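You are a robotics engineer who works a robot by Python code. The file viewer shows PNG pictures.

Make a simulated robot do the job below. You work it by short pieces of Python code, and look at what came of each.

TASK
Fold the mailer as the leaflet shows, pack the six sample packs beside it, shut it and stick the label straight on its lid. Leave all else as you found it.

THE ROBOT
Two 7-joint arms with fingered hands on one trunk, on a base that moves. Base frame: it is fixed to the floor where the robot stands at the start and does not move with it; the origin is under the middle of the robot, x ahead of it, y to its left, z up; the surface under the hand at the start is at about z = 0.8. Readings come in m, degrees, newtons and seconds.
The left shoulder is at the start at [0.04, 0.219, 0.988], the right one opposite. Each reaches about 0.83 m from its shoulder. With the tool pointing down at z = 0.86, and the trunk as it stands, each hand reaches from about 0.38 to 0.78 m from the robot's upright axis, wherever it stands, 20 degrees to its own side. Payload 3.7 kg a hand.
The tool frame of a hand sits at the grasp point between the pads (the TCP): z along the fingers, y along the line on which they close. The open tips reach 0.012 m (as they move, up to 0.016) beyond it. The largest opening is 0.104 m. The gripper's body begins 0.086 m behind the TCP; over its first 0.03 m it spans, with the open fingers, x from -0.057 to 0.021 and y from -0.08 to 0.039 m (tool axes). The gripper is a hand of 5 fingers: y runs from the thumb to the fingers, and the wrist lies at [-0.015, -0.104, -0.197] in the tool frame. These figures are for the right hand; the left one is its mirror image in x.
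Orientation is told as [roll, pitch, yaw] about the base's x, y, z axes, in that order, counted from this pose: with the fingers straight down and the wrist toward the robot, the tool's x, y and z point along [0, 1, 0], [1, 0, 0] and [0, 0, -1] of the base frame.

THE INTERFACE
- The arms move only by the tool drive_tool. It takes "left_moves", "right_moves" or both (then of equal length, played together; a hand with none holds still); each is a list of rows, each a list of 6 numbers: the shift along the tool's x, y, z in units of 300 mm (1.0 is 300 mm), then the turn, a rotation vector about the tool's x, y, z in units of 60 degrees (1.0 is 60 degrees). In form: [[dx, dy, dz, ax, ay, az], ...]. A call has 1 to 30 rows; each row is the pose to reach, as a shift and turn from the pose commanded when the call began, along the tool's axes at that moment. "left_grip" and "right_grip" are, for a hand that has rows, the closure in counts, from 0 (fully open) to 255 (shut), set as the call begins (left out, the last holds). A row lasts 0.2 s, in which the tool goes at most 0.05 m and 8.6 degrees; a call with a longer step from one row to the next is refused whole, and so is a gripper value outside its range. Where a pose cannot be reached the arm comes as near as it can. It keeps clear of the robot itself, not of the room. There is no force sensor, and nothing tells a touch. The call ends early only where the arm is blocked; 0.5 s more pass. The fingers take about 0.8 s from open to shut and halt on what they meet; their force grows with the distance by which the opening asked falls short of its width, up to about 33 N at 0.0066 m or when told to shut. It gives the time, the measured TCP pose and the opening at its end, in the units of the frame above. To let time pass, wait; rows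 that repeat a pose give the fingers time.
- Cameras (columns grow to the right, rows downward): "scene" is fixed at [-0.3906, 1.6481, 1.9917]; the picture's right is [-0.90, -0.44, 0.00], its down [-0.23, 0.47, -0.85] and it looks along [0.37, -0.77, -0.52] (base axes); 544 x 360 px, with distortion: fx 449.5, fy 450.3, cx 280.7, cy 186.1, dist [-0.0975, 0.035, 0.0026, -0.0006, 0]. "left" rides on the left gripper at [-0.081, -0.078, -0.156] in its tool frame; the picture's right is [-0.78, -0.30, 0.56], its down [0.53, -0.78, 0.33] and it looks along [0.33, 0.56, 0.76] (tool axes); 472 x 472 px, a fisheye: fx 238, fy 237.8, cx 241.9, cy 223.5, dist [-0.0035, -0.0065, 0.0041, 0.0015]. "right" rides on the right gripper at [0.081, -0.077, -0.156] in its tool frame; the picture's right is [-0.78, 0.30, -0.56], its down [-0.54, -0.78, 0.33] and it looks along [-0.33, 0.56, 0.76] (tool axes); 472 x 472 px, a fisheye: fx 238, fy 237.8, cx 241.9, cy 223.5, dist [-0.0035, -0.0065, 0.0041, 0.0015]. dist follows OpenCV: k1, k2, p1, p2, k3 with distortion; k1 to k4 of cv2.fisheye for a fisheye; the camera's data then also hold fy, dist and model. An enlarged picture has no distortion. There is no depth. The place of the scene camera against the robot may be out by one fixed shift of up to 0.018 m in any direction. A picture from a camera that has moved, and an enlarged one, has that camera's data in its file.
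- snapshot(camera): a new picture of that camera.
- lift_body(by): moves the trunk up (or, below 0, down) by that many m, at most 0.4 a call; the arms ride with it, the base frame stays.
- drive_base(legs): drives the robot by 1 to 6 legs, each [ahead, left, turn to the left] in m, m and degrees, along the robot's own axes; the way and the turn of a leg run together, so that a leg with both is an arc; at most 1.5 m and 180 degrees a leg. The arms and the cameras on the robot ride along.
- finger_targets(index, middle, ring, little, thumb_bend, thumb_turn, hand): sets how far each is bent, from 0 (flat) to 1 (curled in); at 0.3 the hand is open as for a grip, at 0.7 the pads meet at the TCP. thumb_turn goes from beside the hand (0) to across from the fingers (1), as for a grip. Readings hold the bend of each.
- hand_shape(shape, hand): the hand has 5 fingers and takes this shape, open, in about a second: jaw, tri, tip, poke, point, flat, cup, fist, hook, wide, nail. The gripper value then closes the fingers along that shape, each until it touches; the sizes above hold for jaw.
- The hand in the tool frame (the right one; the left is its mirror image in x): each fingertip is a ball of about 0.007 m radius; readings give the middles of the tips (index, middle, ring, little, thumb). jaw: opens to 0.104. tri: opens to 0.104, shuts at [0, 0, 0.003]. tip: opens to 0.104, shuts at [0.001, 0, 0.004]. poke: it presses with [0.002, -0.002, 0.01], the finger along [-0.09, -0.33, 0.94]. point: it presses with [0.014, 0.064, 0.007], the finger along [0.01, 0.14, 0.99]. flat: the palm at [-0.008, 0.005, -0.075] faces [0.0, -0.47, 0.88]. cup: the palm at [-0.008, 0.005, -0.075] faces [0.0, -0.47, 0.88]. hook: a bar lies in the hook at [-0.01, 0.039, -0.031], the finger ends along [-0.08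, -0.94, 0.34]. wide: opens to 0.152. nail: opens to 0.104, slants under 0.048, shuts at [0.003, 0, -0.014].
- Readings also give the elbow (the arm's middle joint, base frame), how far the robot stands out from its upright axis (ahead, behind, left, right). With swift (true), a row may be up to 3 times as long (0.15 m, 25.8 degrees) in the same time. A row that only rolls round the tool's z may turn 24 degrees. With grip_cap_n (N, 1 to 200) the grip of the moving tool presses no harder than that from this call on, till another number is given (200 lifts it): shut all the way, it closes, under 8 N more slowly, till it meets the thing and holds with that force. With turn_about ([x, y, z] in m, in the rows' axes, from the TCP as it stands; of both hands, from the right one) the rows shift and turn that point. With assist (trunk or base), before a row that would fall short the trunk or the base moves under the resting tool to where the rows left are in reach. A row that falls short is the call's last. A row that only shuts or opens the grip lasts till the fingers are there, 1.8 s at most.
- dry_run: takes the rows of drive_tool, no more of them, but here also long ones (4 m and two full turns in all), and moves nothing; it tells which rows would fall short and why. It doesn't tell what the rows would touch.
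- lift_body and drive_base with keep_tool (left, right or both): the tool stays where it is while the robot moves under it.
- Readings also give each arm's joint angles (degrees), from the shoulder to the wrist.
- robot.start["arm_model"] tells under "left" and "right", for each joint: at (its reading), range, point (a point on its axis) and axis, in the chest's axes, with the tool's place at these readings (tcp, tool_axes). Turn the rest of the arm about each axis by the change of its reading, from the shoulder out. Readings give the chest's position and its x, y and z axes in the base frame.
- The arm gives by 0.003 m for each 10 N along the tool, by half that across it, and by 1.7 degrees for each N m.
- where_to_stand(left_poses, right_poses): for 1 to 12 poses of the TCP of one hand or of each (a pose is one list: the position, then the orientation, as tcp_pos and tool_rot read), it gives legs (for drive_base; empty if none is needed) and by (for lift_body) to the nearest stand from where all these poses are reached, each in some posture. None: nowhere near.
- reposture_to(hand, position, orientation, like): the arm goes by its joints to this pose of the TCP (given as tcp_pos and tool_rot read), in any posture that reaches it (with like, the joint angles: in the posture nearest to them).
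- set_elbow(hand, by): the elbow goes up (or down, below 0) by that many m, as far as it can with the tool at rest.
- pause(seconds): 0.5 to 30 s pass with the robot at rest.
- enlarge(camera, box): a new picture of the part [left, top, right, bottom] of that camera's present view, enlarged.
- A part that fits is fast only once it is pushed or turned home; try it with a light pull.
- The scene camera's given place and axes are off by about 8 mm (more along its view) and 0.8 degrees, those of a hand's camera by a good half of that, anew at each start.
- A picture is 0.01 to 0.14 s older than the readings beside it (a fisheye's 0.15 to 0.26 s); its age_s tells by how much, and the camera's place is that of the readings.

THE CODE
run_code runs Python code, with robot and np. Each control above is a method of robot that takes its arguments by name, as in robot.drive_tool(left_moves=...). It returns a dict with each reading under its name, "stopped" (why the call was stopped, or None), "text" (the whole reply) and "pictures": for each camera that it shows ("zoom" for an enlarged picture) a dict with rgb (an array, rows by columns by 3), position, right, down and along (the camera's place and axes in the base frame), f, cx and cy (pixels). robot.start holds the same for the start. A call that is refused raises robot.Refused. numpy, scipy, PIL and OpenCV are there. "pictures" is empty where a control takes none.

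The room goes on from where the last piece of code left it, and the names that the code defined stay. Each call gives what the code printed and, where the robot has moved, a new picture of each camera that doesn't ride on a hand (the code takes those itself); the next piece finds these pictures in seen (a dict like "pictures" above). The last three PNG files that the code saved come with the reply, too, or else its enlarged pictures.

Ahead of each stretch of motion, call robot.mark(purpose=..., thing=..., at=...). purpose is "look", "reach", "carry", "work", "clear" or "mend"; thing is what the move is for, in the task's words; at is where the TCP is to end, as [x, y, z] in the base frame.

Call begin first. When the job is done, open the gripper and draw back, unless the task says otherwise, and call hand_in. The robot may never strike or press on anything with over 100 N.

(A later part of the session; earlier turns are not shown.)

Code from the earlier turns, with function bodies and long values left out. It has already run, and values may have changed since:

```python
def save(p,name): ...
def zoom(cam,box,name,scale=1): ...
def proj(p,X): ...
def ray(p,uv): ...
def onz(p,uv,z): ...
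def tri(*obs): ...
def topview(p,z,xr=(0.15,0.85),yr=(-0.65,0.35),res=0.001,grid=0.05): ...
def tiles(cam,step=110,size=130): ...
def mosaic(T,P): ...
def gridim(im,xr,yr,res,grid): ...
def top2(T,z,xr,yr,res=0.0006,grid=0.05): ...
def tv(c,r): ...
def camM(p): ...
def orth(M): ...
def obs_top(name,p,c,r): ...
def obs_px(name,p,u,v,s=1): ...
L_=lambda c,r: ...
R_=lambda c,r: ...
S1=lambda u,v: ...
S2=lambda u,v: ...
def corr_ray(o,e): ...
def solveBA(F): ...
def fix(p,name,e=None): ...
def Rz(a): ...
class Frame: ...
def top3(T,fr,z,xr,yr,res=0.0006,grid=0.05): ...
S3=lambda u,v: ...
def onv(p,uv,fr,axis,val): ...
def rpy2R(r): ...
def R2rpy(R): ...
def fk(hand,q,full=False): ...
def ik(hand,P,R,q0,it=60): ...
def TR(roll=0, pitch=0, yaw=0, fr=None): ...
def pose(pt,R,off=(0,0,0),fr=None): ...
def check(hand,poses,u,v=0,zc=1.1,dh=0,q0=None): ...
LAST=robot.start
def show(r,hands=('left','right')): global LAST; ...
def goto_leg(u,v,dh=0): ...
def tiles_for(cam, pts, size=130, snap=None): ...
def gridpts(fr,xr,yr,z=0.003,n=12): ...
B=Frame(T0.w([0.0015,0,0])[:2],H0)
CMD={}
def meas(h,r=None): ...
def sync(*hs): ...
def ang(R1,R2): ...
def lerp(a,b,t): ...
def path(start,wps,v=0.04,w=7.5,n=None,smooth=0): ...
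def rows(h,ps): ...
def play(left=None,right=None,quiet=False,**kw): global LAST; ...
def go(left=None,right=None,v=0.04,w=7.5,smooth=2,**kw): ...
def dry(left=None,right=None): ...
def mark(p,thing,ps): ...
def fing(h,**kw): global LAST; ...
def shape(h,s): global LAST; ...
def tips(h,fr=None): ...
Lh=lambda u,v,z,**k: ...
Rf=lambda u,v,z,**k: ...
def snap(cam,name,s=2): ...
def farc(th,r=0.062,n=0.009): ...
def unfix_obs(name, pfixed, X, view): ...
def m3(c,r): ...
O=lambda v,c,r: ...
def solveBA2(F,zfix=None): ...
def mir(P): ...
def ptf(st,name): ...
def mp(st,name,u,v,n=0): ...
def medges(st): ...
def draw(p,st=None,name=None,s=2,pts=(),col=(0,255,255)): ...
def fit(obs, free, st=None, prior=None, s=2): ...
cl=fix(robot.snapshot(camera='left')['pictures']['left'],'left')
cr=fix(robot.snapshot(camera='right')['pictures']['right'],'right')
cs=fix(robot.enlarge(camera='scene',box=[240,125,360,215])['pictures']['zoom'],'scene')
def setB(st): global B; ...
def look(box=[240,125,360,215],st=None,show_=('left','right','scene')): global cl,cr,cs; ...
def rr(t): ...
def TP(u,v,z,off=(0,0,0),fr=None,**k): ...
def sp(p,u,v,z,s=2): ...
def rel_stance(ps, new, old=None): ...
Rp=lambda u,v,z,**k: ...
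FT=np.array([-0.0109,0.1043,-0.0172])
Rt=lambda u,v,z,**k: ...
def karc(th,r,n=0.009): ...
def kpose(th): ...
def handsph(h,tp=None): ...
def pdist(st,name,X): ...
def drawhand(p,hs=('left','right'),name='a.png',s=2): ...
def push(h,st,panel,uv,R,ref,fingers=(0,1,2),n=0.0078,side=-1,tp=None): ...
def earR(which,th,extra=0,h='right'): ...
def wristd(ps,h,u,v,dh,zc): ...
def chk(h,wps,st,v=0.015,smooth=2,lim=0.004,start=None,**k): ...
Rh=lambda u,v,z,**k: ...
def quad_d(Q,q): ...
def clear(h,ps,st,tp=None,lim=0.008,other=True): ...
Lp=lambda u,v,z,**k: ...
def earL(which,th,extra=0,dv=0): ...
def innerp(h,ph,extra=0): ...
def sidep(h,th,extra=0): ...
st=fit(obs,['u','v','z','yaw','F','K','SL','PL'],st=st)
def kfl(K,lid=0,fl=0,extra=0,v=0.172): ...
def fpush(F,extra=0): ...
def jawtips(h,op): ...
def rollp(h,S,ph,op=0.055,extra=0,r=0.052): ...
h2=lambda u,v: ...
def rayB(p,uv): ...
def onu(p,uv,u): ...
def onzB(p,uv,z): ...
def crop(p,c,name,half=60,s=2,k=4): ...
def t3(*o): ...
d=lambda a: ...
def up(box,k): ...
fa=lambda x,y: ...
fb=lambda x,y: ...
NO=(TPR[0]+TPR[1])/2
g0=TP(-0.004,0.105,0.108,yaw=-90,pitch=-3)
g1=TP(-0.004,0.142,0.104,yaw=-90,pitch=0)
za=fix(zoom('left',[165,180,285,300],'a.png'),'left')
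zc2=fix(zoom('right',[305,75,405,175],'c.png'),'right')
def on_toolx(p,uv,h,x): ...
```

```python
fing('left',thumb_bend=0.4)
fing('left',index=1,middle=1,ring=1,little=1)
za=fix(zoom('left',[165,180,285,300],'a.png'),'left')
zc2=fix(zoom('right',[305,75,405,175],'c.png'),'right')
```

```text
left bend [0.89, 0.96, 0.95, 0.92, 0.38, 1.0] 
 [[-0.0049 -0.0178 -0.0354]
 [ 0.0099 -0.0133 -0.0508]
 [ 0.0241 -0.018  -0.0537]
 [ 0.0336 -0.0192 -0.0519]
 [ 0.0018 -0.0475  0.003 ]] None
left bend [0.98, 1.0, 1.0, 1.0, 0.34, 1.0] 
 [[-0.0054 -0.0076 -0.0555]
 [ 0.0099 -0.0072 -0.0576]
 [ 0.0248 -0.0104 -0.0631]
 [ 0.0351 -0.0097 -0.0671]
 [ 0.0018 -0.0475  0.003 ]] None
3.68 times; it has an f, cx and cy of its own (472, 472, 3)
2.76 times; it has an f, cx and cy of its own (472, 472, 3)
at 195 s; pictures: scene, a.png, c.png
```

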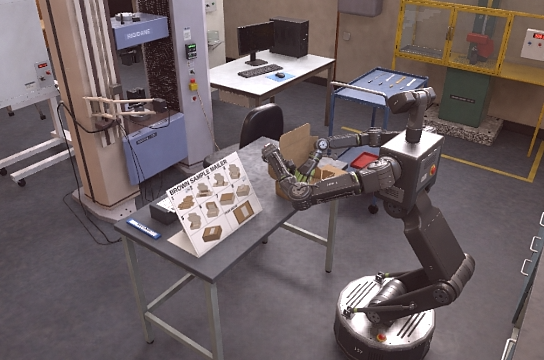

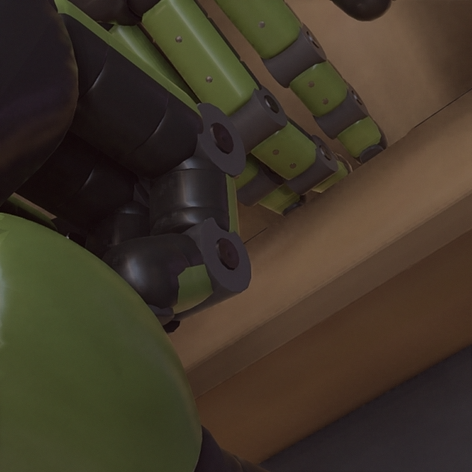

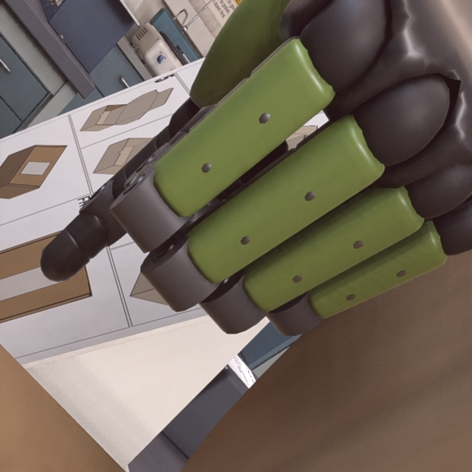

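```python
pip=on_toolx(za,(221,137),'left',-0.013); dip=on_toolx(za,(226,254),'left',-0.0125); print(pip,dip)
ang=np.degrees(np.arctan2(pip[2]-dip[2],pip[1]-dip[1])); print(ang)
fing('left',thumb_bend=0.79)
TL=np.array(LAST['left_fingertips']); th=TL[4]
pp=15; tv=np.array([0,np.cos(np.radians(pp)),np.sin(np.radians(pp))]); nv=np.array([0,-np.sin(np.radians(pp)),np.cos(np.radians(pp))])
print('pip t,n',pip@tv,pip@nv,'dip',dip@tv,dip@nv,'thumb',th@tv,th@nv)
face=pip@nv+0.008+0.002
offF=np.array([0.005,0,0])+tv*(th@tv+0.015)+nv*face; print(offF)
f1=TP(0.003,0.1335,0.118,off=offF,yaw=-90,pitch=pp)
f2=TP(0.003,0.1335,0.091,off=offF,yaw=-90,pitch=pp)
print(B.l(f2[0]+f2[1]@th))
mark('reach','mailer: left spine',f2)
go(left=[f1,f2],v=0.02,w=6)
print(tips('left',B))
look(show_=('left','right'))
zc2=fix(zoom('right',[290,95,390,195],'c.png'),'right')
```

```text
[-0.013   0.0317 -0.0259] [-0.0125 -0.0004 -0.0361]
17.61774112626961
left bend [1.0, 1.0, 1.0, 1.0, 0.83, 0.97] 
 [[-0.0057 -0.0047 -0.058 ]
 [ 0.0099 -0.0072 -0.0576]
 [ 0.0248 -0.0104 -0.0631]
 [ 0.0361 -0.009  -0.0666]
 [-0.0041  0.0063 -0.0027]] None
pip t,n 0.023879415615154068 -0.033196760996065056 dip -0.009736240164784261 -0.03473366939060477 thumb 0.005386521283844325 -0.0042385597151263655
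[ 0.005   0.0257 -0.0171]
[-0.0061  0.1485  0.072 ]
Traceback (most recent call last):
  File "code124", line 13, in <module>
    go(left=[f1,f2],v=0.02,w=6)
    ~~^^^^^^^^^^^^^^^^^^^^^^^^^
  File "code13", line 50, in go
    N=max(len(path(CMD[h],x,v,w,smooth=smooth)) for h,x in d.items())
  File "code13", line 50, in <genexpr>
    N=max(len(path(CMD[h],x,v,w,smooth=smooth)) for h,x in d.items())
              ~~~~^^^^^^^^^^^^^^^^^^^^^^^^^^^^
  File "code13", line 23, in path
    c=[max(np.linalg.norm(K[i+1][0]-K[i][0])/v,ang(K[i][1],K[i+1][1])/w,1e-6) for i in range(len(K)-1)]
                                               ~~~^^^^^^^^^^^^^^^^^^^
TypeError: 'numpy.float64' object is not callable
at 196 s; pictures: scene
```

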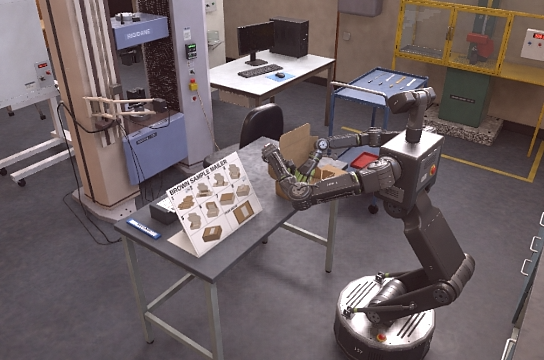

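```python
from scipy.spatial.transform import Rotation as Rot
def ang(R1,R2): return np.degrees(np.linalg.norm(Rot.from_matrix(R1.T@R2).as_rotvec()))
f1=TP(0.003,0.1335,0.116,off=offF,yaw=-90,pitch=pp)
f2=TP(0.003,0.1305,0.090,off=offF,yaw=-90,pitch=pp)
go(left=[f1,f2],v=0.02,w=6)
print(tips('left',B))
look(show_=('left','right'))
zc2=fix(zoom('right',[290,95,390,195],'c.png'),'right')
```

```text
t 197.7 stopped: None | base [-0.2027, -0.0808, -13.9] chest z 1.1304
  left tcp(T) [-0.0752  0.1952  0.0652] rpy(T) [  0.  -15.1 -97.5] w 0.0411 fingers q [ 57  46 -51  72 115 -82 -77] elb [-0.32  0.44  0.21]
   off cmd(T) [-0.0018  0.0014 -0.0016] 0.2 deg
[[-0.0096  0.1717  0.12  ]
 [ 0.006   0.1739  0.1189]
 [ 0.0209  0.1784  0.1234]
 [ 0.0322  0.1779  0.1272]
 [-0.0087  0.1454  0.0696]]
3.22 times; it has an f, cx and cy of its own (472, 472, 3)
at 198 s; pictures: scene, a.png, b.png, c.png
```

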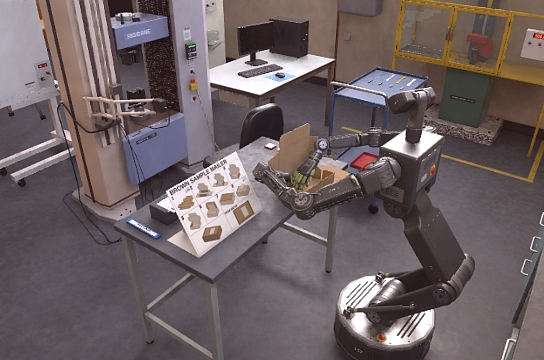

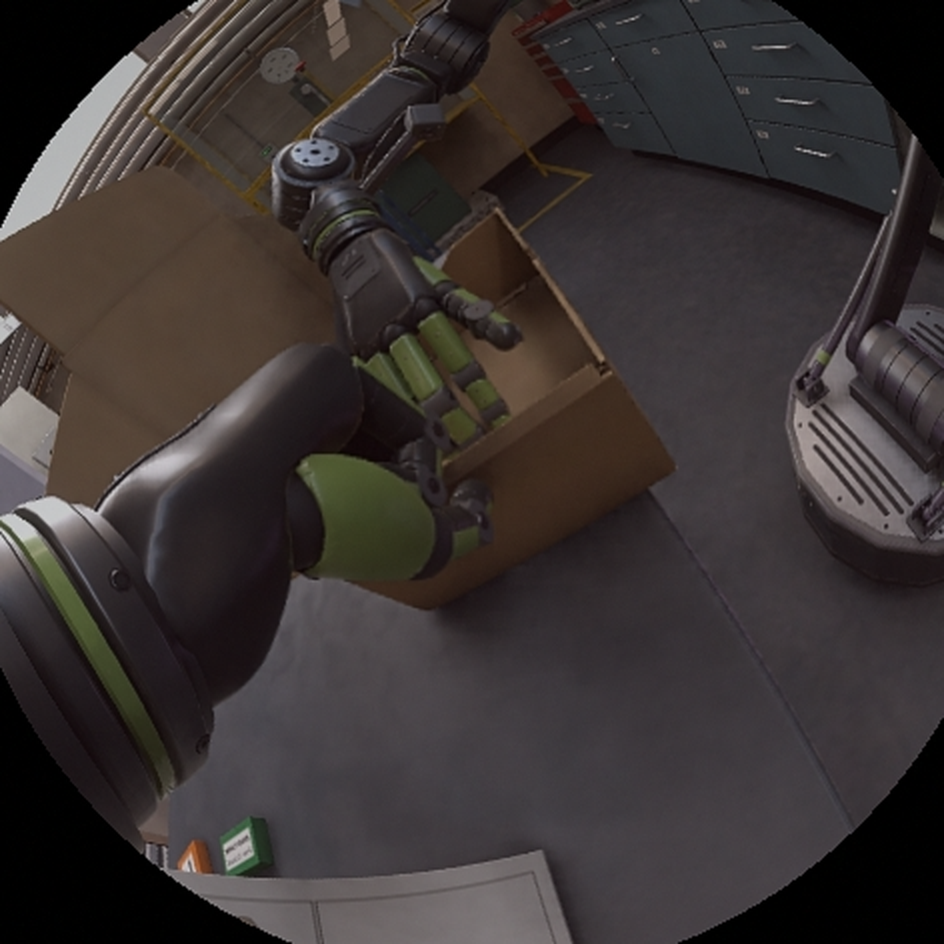

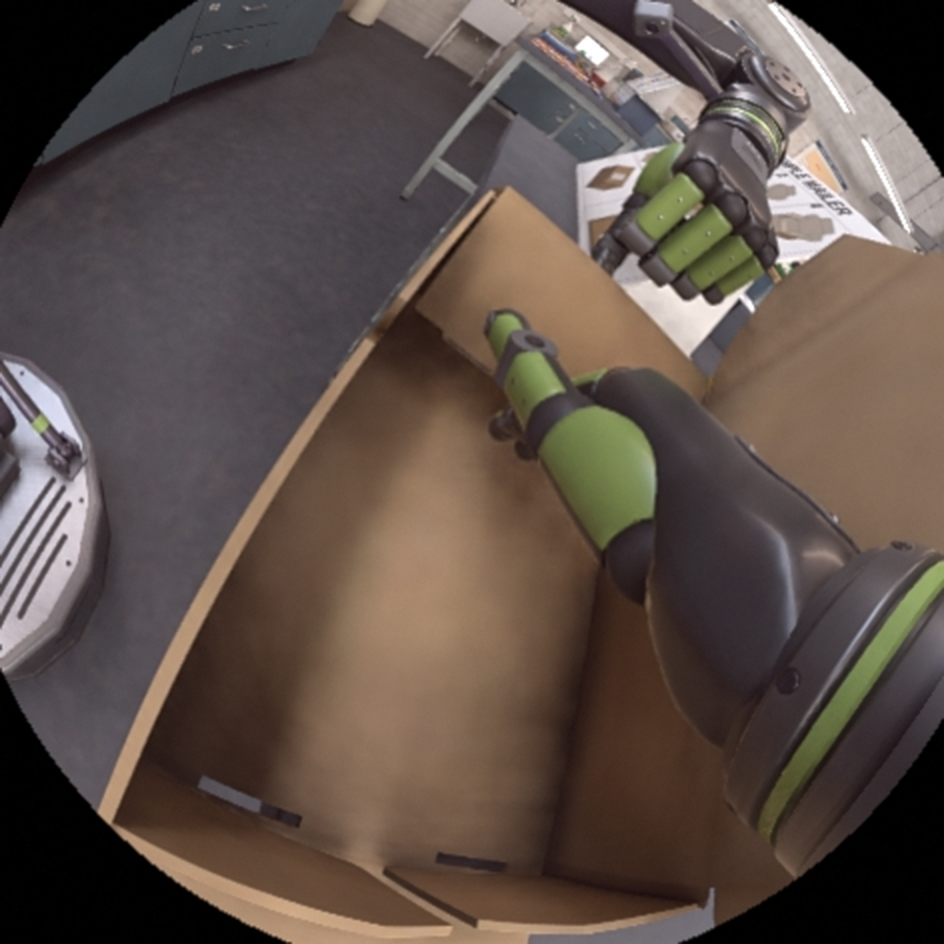

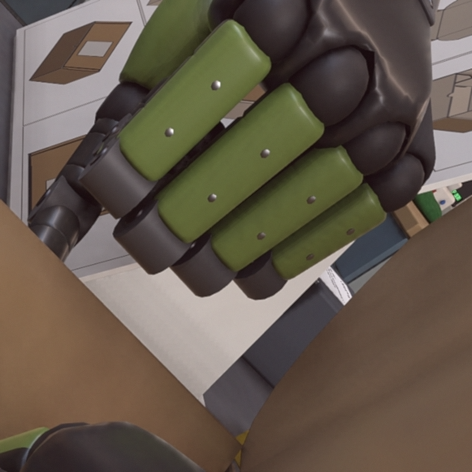

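```python
za=fix(zoom('left',[190,195,260,265],'a.png'),'left')
zc2=fix(zoom('right',[295,105,355,165],'c.png'),'right')
```

```text
6.57 times; it has an f, cx and cy of its own (472, 472, 3)
5.79 times; it has an f, cx and cy of its own (472, 472, 3)
at 198 s; pictures: a.png, c.png
```

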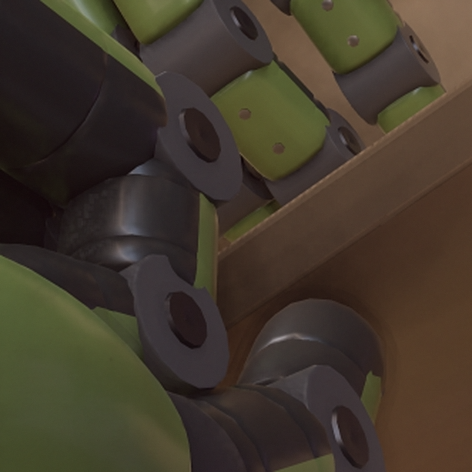

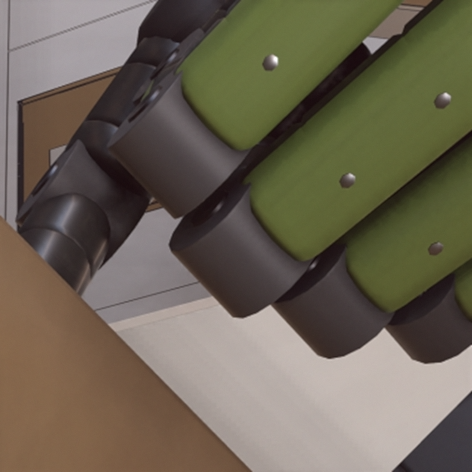

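```python
print('idx PIP',t3((za,(200,134)),(zc2,(141,106))))
print('idx DIP',t3((za,(188,319)),(zc2,(159,70))))
print('thumb IP',t3((za,(350,437)),(zc2,(45,182))))
print('ridge L',onzB(za,d((300,195)),0.0875),'outer',onzB(za,d((300,277)),0.0825),'thumb tip',onzB(za,d((313,362)),0.0696))
rr=rayB(zc2,d((100,320))); print(rr)
print('ridge R at v=.131',rr[0]+rr[1]*(0.131-rr[0][1])/rr[1][1])
for nm,c_ in [('mid knuckle low',(205,287)),('idx low',(142,187)),('ring low',(300,335))]:
    rr=rayB(zc2,d(c_)); print(nm,rr[0]+rr[1]*(0.138-rr[0][1])/rr[1][1])
```

```text
idx PIP (array([-0.0224,  0.1392,  0.1077]), ([0.0001, 0.0001],))
idx DIP (array([-0.0185,  0.1642,  0.1077]), ([0.0001, 0.0001],))
thumb IP (array([-0.0183,  0.1651,  0.0828]), ([0.0002, 0.0002],))
ridge L [-0.0206  0.1318  0.0875] outer [-0.0154  0.1385  0.0825] thumb tip [-0.0068  0.1384  0.0696]
(array([-0.0802, -0.0945,  0.1588]), array([ 0.3071,  0.9037, -0.2982]))
ridge R at v=.131 [-0.0035  0.131   0.0843]
mid knuckle low [0.0062 0.138  0.0972]
idx low [-0.0134  0.138   0.1005]
ring low [0.0233 0.138  0.1026]
at 198 s; pictures: none, as the robot has not moved
```

```python
fing('left',thumb_bend=0.68)
tl=tips('left',B); print(tl[4])
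pm,_=meas('left'); pc,Rc=CMD['left']
dv=0.1435-tl[4][1]; print(dv)
f3=(pc+B.R@np.array([0,dv,-0.004]),Rc)
f4=(pc+B.R@np.array([0,dv,-0.016]),Rc)
mark('work','mailer: press left spine',f4)
go(left=[f3,f4],v=0.008,w=6,smooth=0)
print(tips('left',B))
look(show_=('right',))
za=fix(zoom('left',[190,165,320,295],'a.png'),'left')
zc2=fix(zoom('right',[290,110,360,180],'c.png'),'right')
```

```text
left bend [1.0, 1.0, 1.0, 1.0, 0.73, 0.97] 
 [[-0.0057 -0.0047 -0.058 ]
 [ 0.0099 -0.0072 -0.0576]
 [ 0.0248 -0.0104 -0.0631]
 [ 0.0361 -0.009  -0.0666]
 [-0.0033 -0.0083  0.0021]] None
[-0.0079  0.1597  0.0612]
-0.016245351205939534
t 199.9 stopped: None | base [-0.2028, -0.0808, -13.9] chest z 1.1303
  left tcp(T) [-0.0777  0.1787  0.054 ] rpy(T) [  0.3 -15.3 -97.6] w 0.0455 fingers q [ 56  45 -53  73 114 -79 -77] elb [-0.32  0.43  0.21]
   off cmd(T) [-0.0022  0.001   0.0032] 0.5 deg
[[-0.0102  0.1552  0.1087]
 [ 0.0054  0.1574  0.1077]
 [ 0.0203  0.1619  0.1122]
 [ 0.0315  0.1614  0.116 ]
 [-0.0087  0.1475  0.0488]]
3.40 times; it has an f, cx and cy of its own (472, 472, 3)
5.11 times; it has an f, cx and cy of its own (472, 472, 3)
at 200 s; pictures: scene, b.png, a.png, c.png
```

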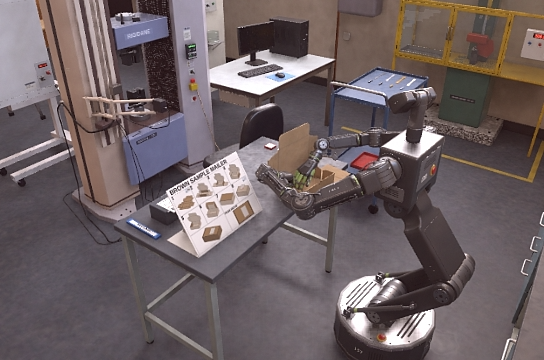

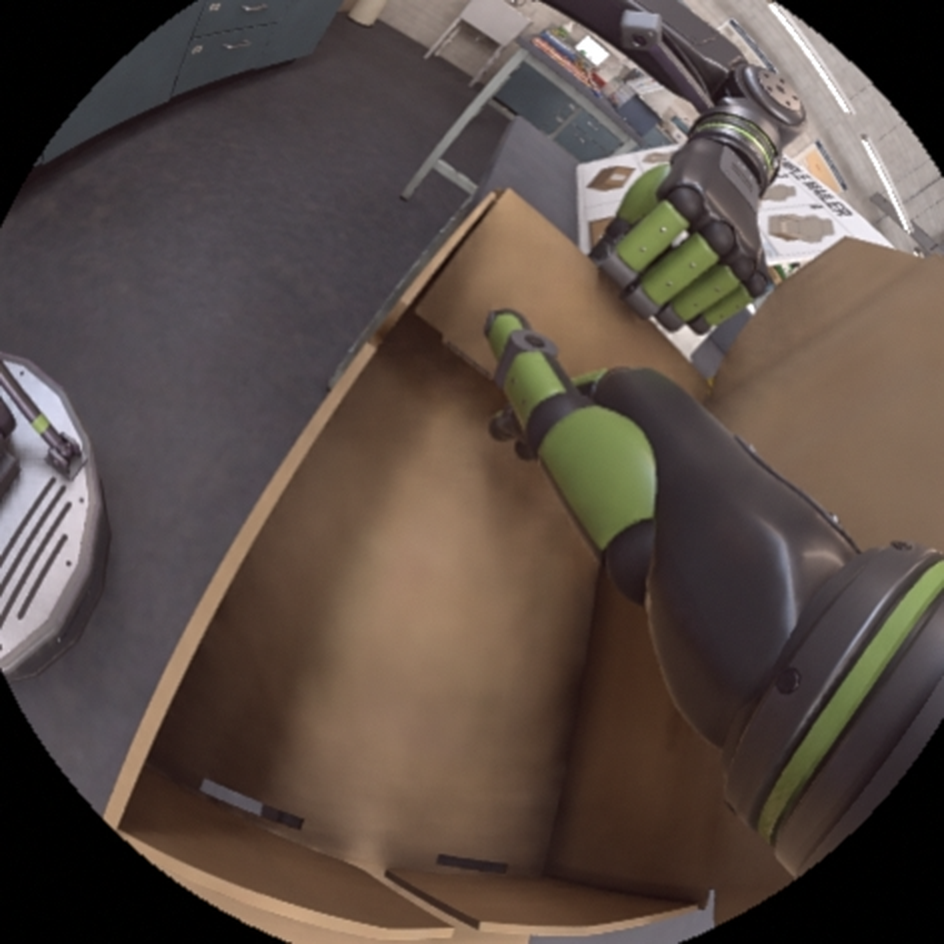

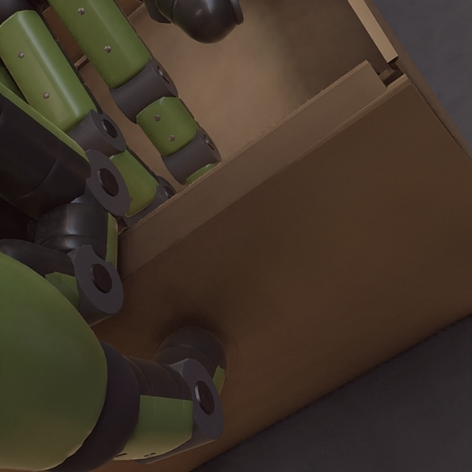

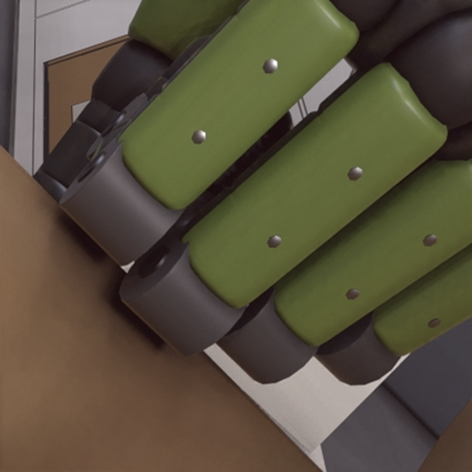

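```python
def rin(phi,r=0.058,ex=0):
    f=np.radians(phi); hv=0.1225+0.0085*phi/47; hz=0.082+0.003*phi/47
    v_=hv-r*np.sin(f)-0.0085*np.cos(f)+ex; z_=hz-r*np.cos(f)+0.0085*np.sin(f)
    return TP(-0.003,v_,z_,off=NO,yaw=89,pitch=10)
ra=[TP(-0.002,0.050,0.026,off=NO,yaw=89,pitch=9),TP(-0.002,0.052,0.052,off=NO,yaw=89,pitch=10),TP(-0.003,0.074,0.058,off=NO,yaw=89,pitch=10)]
pc,Rc=CMD['left']
f5=(pc+B.R@np.array([0,-0.0075,0]),Rc)
f6=(pc+B.R@np.array([0,-0.0105,-0.003]),Rc)
mark('work','mailer: left inner wall',rin(4))
Rr=path(CMD['right'],ra,v=0.02,smooth=1); n1=len(Rr)
Rr2=path(ra[-1],[rin(p_) for p_ in (44,35,26,17,9,4)],v=0.009,smooth=0); n2=len(Rr2)
Lr=path(CMD['left'],[f5],n=n1)+path(f5,[f6],n=n2)
print(n1,n2,len(Lr))
play(left=Lr,right=Rr+Rr2)
print(tips('right',B));print(tips('left',B))
look(show_=('right',))
za=fix(zoom('left',[190,165,320,295],'a.png'),'left')
zc2=fix(zoom('right',[170,150,260,240],'c.png'),'right')
```

```text
3 6 9
t 202.6 stopped: None | base [-0.2028, -0.0807, -13.9] chest z 1.1279
  left tcp(T) [-0.0769  0.1706  0.0522] rpy(T) [  0.6 -15.3 -97.6] w 0.0433 fingers q [ 56  44 -53  74 114 -78 -76] elb [-0.32  0.43  0.2 ]
  right tcp(T) [-0.0903  0.0953  0.0213] rpy(T) [-0.1 -9.9 81.1] w 0.0458 fingers q [ 68  11 -80  71  95 -48 -39] elb [-0.29 -0.27  0.22]
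   off cmd(T) [-0.0001  0.0033  0.0044] 0.7 deg
   off cmd(T) [ 0.0001 -0.0013  0.0025] 0.6 deg
[[-0.0106  0.1074  0.0267]
 [ 0.0066  0.1073  0.0263]
 [ 0.0231  0.1088  0.0315]
 [ 0.0422  0.1015  0.0486]
 [-0.0457  0.0994  0.0776]]
[[-0.0087  0.1473  0.1068]
 [ 0.0081  0.1476  0.1039]
 [ 0.0218  0.154   0.1106]
 [ 0.033   0.1536  0.1144]
 [-0.011   0.1336  0.0507]]
3.40 times; it has an f, cx and cy of its own (472, 472, 3)
4.93 times; it has an f, cx and cy of its own (472, 472, 3)
at 203 s; pictures: scene, b.png, a.png, c.png
```

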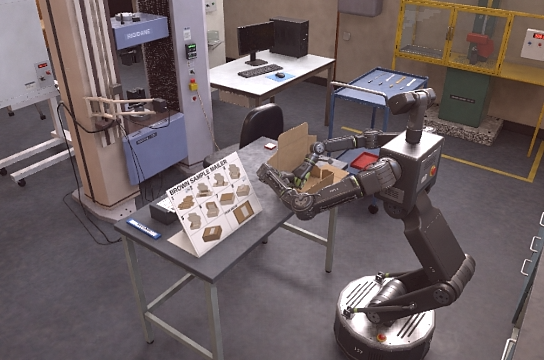

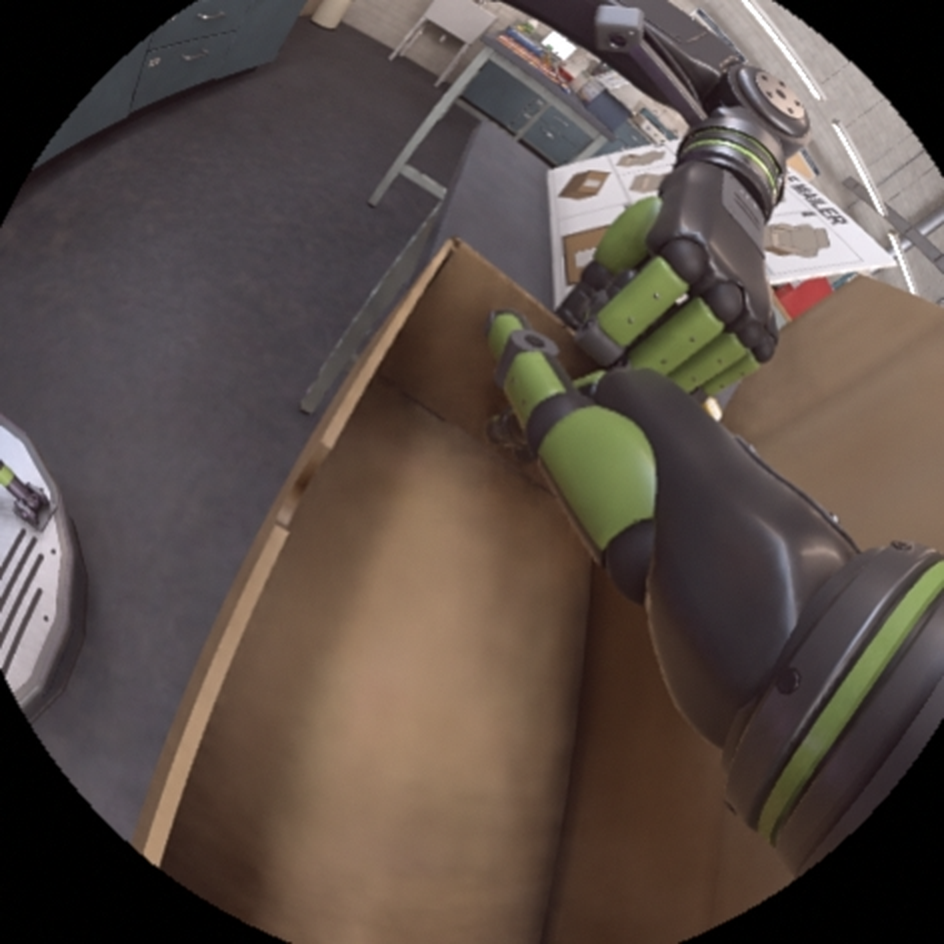

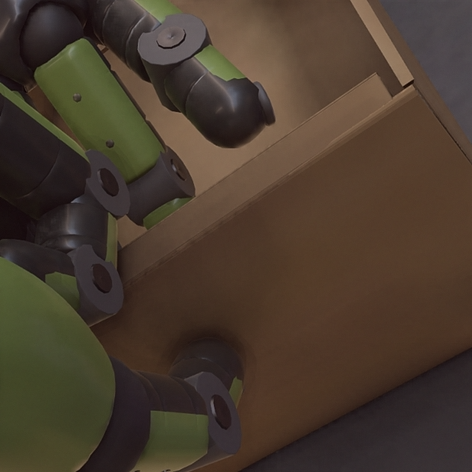

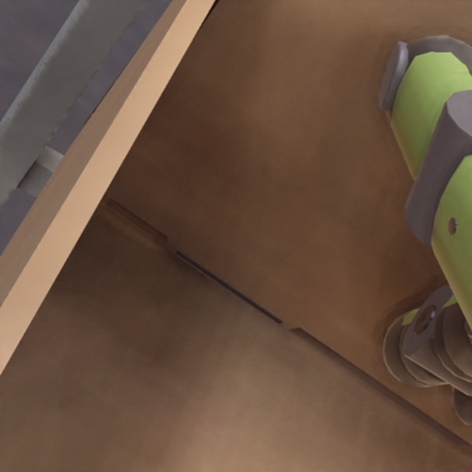

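```python
z0=fix(zoom('right',[192,188,232,220],'a.png'),'right')
pr_,Rr_=CMD['right']; q5=(pr_+B.R@np.array([0,0.0045,-0.002]),Rr_)
mark('work','mailer: seat left tabs',q5)
pc,Rc=CMD['left']; f7=(pc+np.array([0,0,-0.008]),Rc)
play(right=path(CMD['right'],[q5],n=2)+[q5]*3,left=[CMD['left']]*2+path(CMD['left'],[f7],n=3))
print(tips('right',B));print(tips('left',B))
zc2=fix(zoom('right',[192,188,232,220],'b.png'),'right')
za=fix(zoom('left',[280,165,320,205],'c.png'),'left')
```

```text
7.40 times; it has an f, cx and cy of its own (472, 472, 3)
t 204.1 stopped: None | base [-0.2027, -0.0807, -13.9] chest z 1.1273
  left tcp(T) [-0.0751  0.1706  0.0504] rpy(T) [  0.9 -15.3 -97.7] w 0.0422 fingers q [ 56  44 -52  73 114 -78 -76] elb [-0.32  0.43  0.2 ]
  right tcp(T) [-0.0871  0.0983  0.0165] rpy(T) [  0.  -10.3  81.5] w 0.0455 fingers q [ 68  10 -79  69  96 -48 -41] elb [-0.29 -0.26  0.21]
   off cmd(T) [0.0016 0.0033 0.0106] 0.9 deg
   off cmd(T) [ 0.0027 -0.0027 -0.0003] 0.4 deg
[[-0.0079  0.1114  0.0235]
 [ 0.008   0.1111  0.022 ]
 [ 0.0255  0.1124  0.027 ]
 [ 0.0462  0.1044  0.0439]
 [-0.0431  0.1014  0.0701]]
[[-0.0073  0.1475  0.105 ]
 [ 0.0079  0.1498  0.1072]
 [ 0.0232  0.1542  0.1089]
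 [ 0.0354  0.1542  0.1132]
 [-0.0133  0.1323  0.0493]]
7.40 times; it has an f, cx and cy of its own (472, 472, 3)
7.40 times; it has an f, cx and cy of its own (472, 472, 3)
at 204 s; pictures: scene, a.png, b.png, c.png
```

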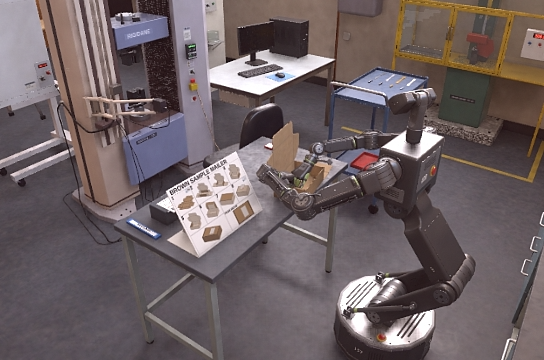

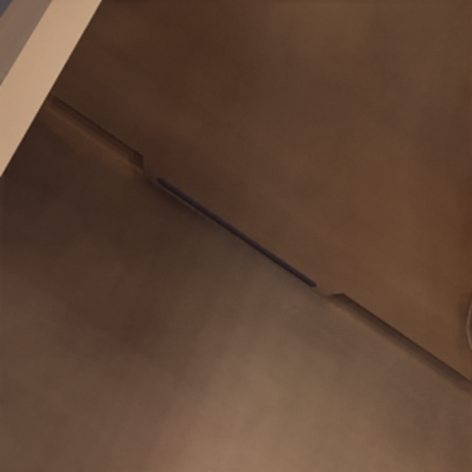

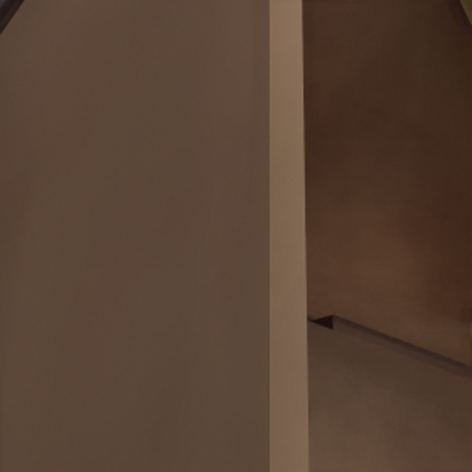

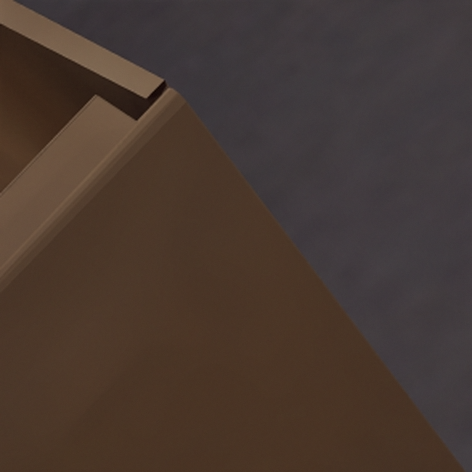

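```python
look([225,115,365,225])
```

```text
at 204 s; pictures: a.png, b.png, c.png
```

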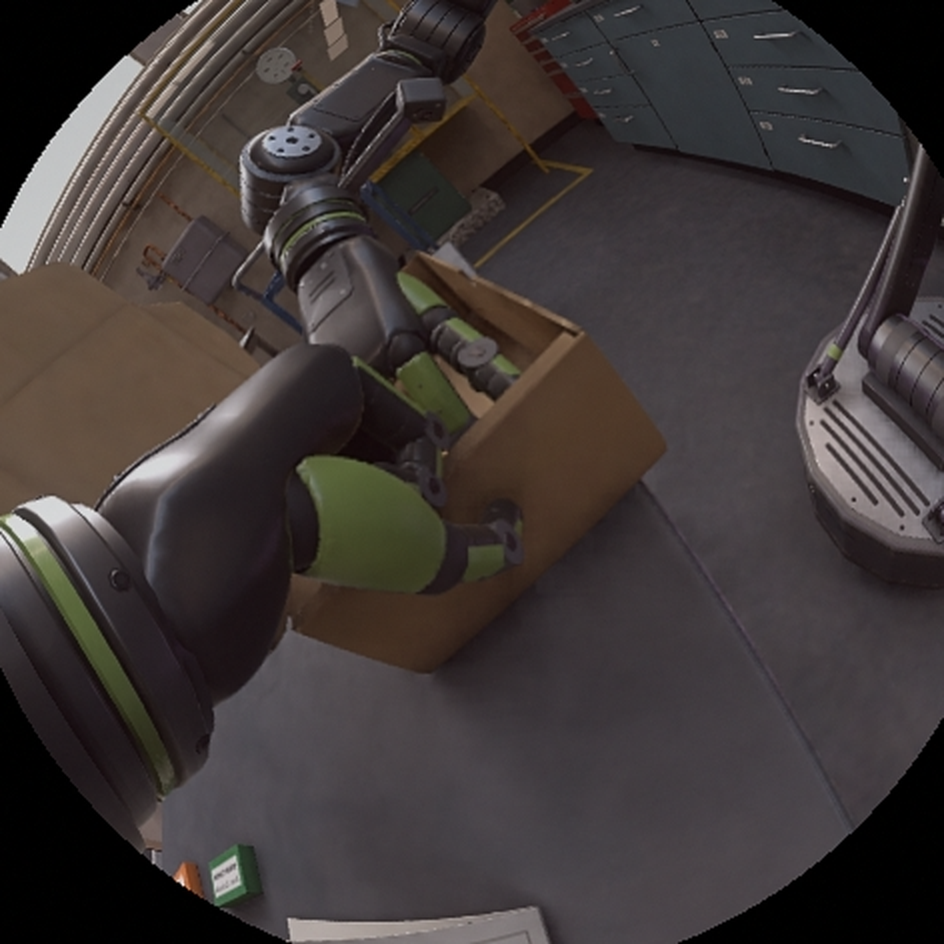

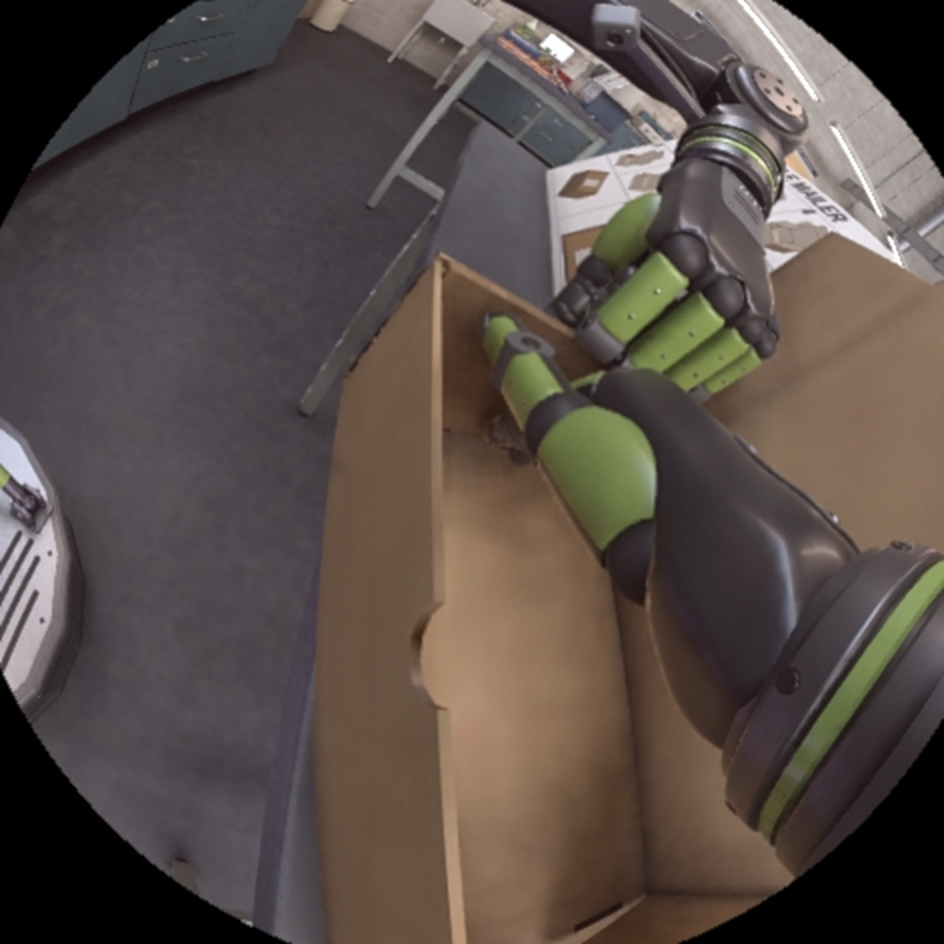

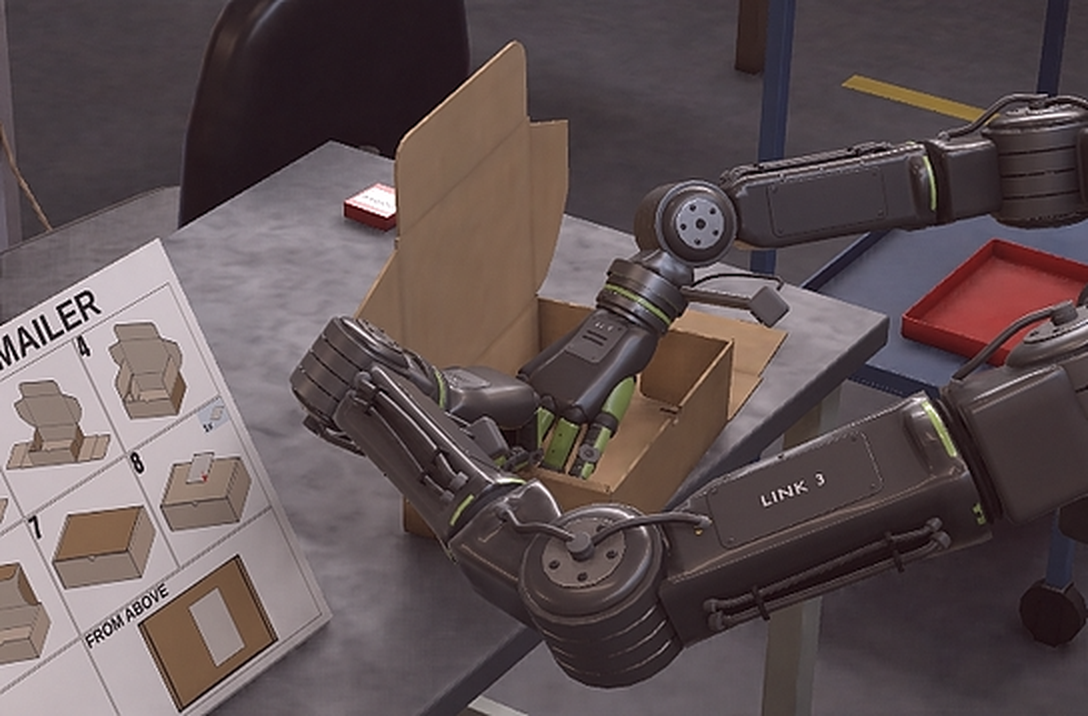

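```python
zc2=fix(zoom('right',[216,200,250,230],'b.png'),'right')
zb=fix(zoom('right',[210,120,240,150],'a.png'),'right')
obs=[(cl,(667,449),'base',-0.082,0.129),(cl,(430,673),'base',0.082,0.129),(cl,(579,329),'F',-0.159,0.1255),(cl,(421,253),'F',-0.159,-0.1255),(cr,(437,261),'F',-0.159,0.1255),(cr,(645,894),'base',0.082,-0.1255),(cr,(441,603),'F',-0.159,0.011),(cr,(443,707),'F',-0.159,-0.011)]
s3=dict(st); s3.update(z=0.0025,yaw=14,u=-0.04,v=0.05,SL=90,PL=88,IL=92)
o=fit(obs[:6],['u','v','yaw','F'],s3)
draw(cs,o,'c.png')
```

```text
7.40 times; it has an f, cx and cy of its own (472, 472, 3)
7.40 times; it has an f, cx and cy of its own (472, 472, 3)
{'u': '-0.0550+-0.0007', 'v': '0.0490+-0.0006', 'yaw': '9.7+-0.2', 'F': '90.1+-0.7'}
res mm [2.1 1.5 1.8 2.2 1.2 4.1]
at 204 s; pictures: b.png, a.png, c.png
```

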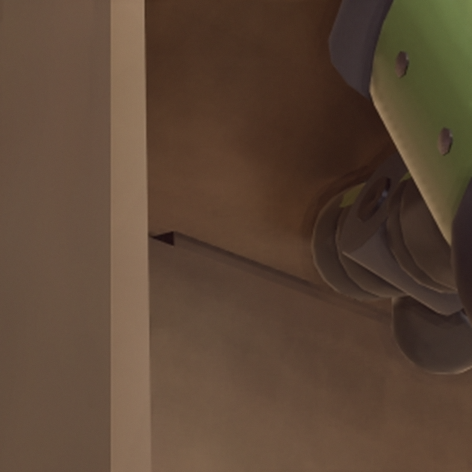

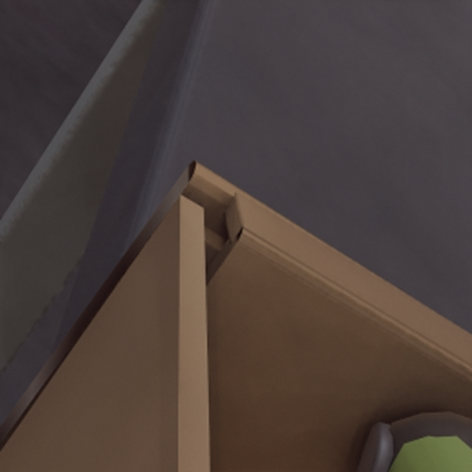

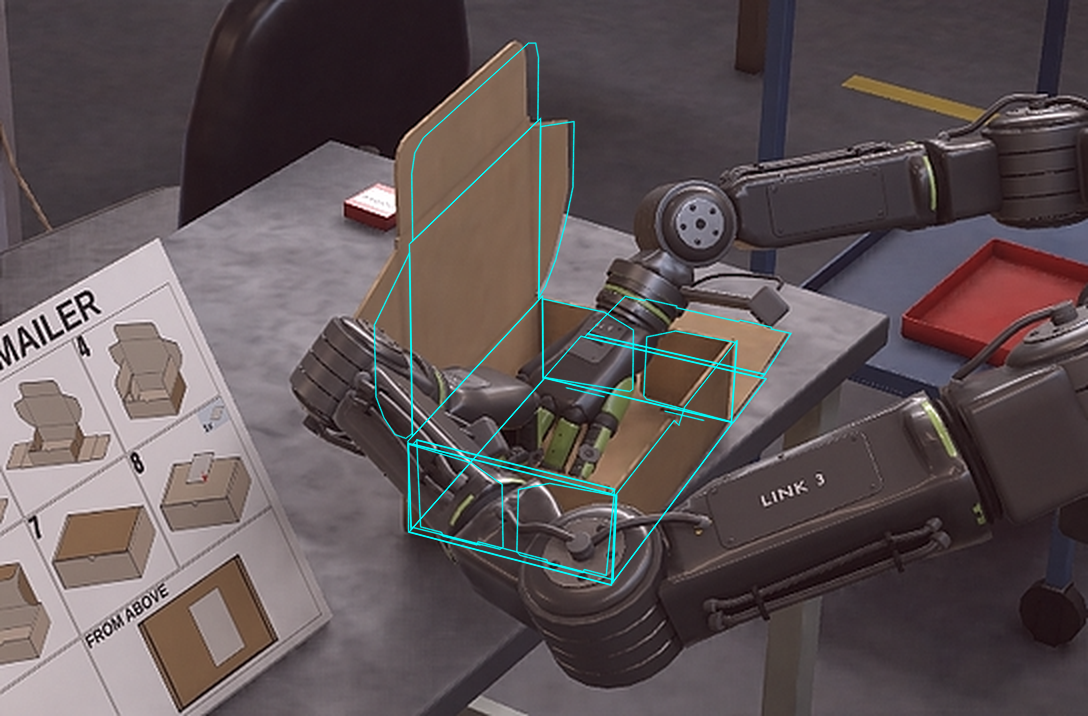

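```python
st.update(u=o['u'],v=o['v'],yaw=o['yaw'],F=90,K=89,SL=90,PL=88,IL=92,eFL=90,eKL=90,eKR=84,eFR=87); setB(st)
def desc(ps,off=None):
    p_,R_=ps; Rl=B.R.T@R_
    zz=Rl[:,2]; yy=Rl[:,1]
    s='tcp %s y %s z %s'%(B.l(p_).round(3),yy.round(2),zz.round(2))
    if off is not None: s+=' pt %s'%B.l(p_+R_@off).round(4)
    return s
for th_ in (-5,0,15,30,45,60,75,90): print('side',th_,desc(sidep('right',th_),FT))
for ph in (0,20,45,70,90,110): print('inner',ph,desc(innerp('right',ph),FT))
for ph in (90,120,150,180): print('roll',ph,desc(rollp('right',90,ph),np.array([-0.011,0.035,0.004])))
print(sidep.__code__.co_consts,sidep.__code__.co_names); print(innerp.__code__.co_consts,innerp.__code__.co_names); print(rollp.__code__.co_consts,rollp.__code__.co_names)
print(tips('right',B)); print(tips('left',B))
```

```text
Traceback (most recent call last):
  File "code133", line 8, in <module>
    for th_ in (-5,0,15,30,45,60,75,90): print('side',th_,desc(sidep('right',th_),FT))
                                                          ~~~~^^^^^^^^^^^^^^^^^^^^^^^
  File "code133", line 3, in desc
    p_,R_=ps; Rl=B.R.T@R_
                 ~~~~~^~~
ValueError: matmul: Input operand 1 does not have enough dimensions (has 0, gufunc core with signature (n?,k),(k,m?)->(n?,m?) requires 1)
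at 204 s; pictures: none, as the robot has not moved
```

```python
x=sidep('right',30); print(x)
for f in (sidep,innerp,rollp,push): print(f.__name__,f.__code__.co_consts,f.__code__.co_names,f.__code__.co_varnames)
import dis
dis.dis(sidep)
```

```text
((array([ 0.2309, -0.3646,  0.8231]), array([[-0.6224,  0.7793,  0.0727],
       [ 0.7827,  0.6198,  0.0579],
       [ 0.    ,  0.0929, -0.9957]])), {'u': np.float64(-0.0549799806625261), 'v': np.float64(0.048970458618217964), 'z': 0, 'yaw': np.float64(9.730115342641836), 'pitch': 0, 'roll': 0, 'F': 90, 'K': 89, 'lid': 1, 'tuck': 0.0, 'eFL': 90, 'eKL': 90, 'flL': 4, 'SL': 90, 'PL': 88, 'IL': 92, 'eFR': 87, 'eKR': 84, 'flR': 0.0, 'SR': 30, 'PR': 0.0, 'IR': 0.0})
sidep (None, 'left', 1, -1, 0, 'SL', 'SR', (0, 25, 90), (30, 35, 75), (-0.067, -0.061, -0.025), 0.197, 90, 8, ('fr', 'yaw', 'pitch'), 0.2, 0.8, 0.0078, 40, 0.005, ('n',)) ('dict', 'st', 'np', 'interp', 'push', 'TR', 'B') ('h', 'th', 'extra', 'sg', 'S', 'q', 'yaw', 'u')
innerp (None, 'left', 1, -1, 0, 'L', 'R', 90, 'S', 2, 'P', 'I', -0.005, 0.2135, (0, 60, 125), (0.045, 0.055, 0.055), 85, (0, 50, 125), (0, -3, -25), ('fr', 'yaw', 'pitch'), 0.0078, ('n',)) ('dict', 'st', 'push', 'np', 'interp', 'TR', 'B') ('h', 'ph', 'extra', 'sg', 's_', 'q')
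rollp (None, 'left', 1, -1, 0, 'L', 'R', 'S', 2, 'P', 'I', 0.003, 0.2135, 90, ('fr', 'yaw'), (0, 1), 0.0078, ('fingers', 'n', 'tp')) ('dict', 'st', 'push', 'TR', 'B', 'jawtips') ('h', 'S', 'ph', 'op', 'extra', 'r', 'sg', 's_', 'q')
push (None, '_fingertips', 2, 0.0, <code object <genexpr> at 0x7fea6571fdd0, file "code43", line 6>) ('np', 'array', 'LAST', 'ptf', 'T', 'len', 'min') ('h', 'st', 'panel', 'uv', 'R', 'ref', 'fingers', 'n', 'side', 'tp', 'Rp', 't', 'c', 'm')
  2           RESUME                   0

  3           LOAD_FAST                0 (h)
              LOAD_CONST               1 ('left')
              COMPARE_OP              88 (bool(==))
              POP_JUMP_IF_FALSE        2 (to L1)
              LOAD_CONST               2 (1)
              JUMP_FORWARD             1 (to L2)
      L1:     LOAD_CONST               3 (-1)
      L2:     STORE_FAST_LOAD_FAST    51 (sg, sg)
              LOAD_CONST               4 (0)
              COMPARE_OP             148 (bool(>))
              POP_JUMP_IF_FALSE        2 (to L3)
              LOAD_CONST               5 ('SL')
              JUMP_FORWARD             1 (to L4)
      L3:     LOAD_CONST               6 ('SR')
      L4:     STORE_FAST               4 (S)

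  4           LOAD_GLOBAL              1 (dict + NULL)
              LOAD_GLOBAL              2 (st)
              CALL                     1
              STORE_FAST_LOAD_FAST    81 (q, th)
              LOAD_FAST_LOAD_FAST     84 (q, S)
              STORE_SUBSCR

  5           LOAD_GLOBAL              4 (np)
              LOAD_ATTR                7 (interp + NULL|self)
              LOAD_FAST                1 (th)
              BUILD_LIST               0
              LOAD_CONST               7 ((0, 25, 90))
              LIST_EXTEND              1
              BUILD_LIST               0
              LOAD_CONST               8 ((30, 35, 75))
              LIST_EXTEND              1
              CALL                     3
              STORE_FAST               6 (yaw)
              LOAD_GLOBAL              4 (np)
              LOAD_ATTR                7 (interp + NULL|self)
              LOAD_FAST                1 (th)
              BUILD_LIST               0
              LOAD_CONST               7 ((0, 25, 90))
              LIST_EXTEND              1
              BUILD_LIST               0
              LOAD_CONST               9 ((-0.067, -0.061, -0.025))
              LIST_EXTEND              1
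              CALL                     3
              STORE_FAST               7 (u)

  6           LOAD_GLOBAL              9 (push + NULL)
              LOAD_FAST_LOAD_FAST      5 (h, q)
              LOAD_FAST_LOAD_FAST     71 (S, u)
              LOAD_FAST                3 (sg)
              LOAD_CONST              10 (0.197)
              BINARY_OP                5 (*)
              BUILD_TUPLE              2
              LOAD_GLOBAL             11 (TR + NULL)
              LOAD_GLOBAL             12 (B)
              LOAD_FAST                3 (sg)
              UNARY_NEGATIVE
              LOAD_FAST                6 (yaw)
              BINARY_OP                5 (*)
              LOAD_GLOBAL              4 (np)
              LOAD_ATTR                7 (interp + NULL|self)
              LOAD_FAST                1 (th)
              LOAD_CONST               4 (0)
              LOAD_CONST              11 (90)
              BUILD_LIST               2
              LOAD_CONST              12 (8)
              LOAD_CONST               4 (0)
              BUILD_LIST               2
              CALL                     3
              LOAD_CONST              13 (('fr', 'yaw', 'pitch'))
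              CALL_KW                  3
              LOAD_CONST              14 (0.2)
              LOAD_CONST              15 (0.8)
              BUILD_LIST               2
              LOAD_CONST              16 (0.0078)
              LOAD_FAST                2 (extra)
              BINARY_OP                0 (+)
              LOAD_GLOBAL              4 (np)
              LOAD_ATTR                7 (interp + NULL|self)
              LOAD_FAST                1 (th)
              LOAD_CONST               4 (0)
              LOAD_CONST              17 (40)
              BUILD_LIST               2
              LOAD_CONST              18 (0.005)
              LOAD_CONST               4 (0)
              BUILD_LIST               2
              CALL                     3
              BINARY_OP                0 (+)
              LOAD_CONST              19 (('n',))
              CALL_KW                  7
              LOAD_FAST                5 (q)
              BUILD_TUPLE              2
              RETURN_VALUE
at 204 s; pictures: none, as the robot has not moved
```

```python
pr_,Rr_=CMD['right']
q6=TP(0.012,0.06,0.035,off=NO,yaw=76,pitch=8)
print(B.l(pr_+Rr_@NO))
pc,Rc=CMD['left']; pm,_=meas('left')
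f8=(np.array([pm[0],pm[1],pm[2]-0.0012]),Rc)
mark('clear','mailer: left inner wall',q6)
Rr=path(CMD['right'],[q6],n=4)
play(right=Rr+[q6],left=[CMD['left']]*2+path(CMD['left'],[f8],n=3))
print(tips('right',B));print(tips('left',B))
look([225,115,365,225],show_=('right',))
pt=proj(cr,B.w(np.array([-0.02,0.121,0.003]))); print(pt)
pt=np.array(pt).ravel()
zc2=fix(zoom('right',[int(pt[0])-35,int(pt[1])-35,int(pt[0])+35,int(pt[1])+35],'c.png'),'right')
za=fix(zoom('left',[270,150,310,190],'a.png'),'left')
```

```text
[-0.0051  0.1121  0.023 ]
t 205.7 stopped: None | base [-0.2028, -0.0809, -14.0] chest z 1.1291
  left tcp(T) [-0.075   0.1717  0.0514] rpy(T) [  0.3 -15.2 -97.7] w 0.0411 fingers q [ 56  44 -52  73 114 -79 -76] elb [-0.31  0.43  0.2 ]
  right tcp(T) [-0.0599  0.0514  0.0315] rpy(T) [ 0.  -8.  85.4] w 0.0459 fingers q [ 70  11 -75  62 102 -58 -52] elb [-0.28 -0.27  0.22]
   off cmd(T) [0.0001 0.001  0.0022] 0.5 deg
   off cmd(T) [ 0.0002 -0.0004  0.0006] 0.3 deg
[[ 0.0039  0.058   0.0352]
 [ 0.0212  0.0588  0.0367]
 [ 0.037   0.0535  0.0397]
 [ 0.0555  0.0417  0.0568]
 [-0.0308  0.0605  0.0857]]
[[ 0.0012  0.1449  0.1061]
 [ 0.0171  0.1464  0.1071]
 [ 0.0323  0.1424  0.1097]
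 [ 0.044   0.1387  0.1139]
 [-0.0123  0.1292  0.053 ]]
[213.719  181.6315]
6.29 times; it has an f, cx and cy of its own (472, 472, 3)
7.40 times; it has an f, cx and cy of its own (472, 472, 3)
at 206 s; pictures: scene, b.png, c.png, a.png
```

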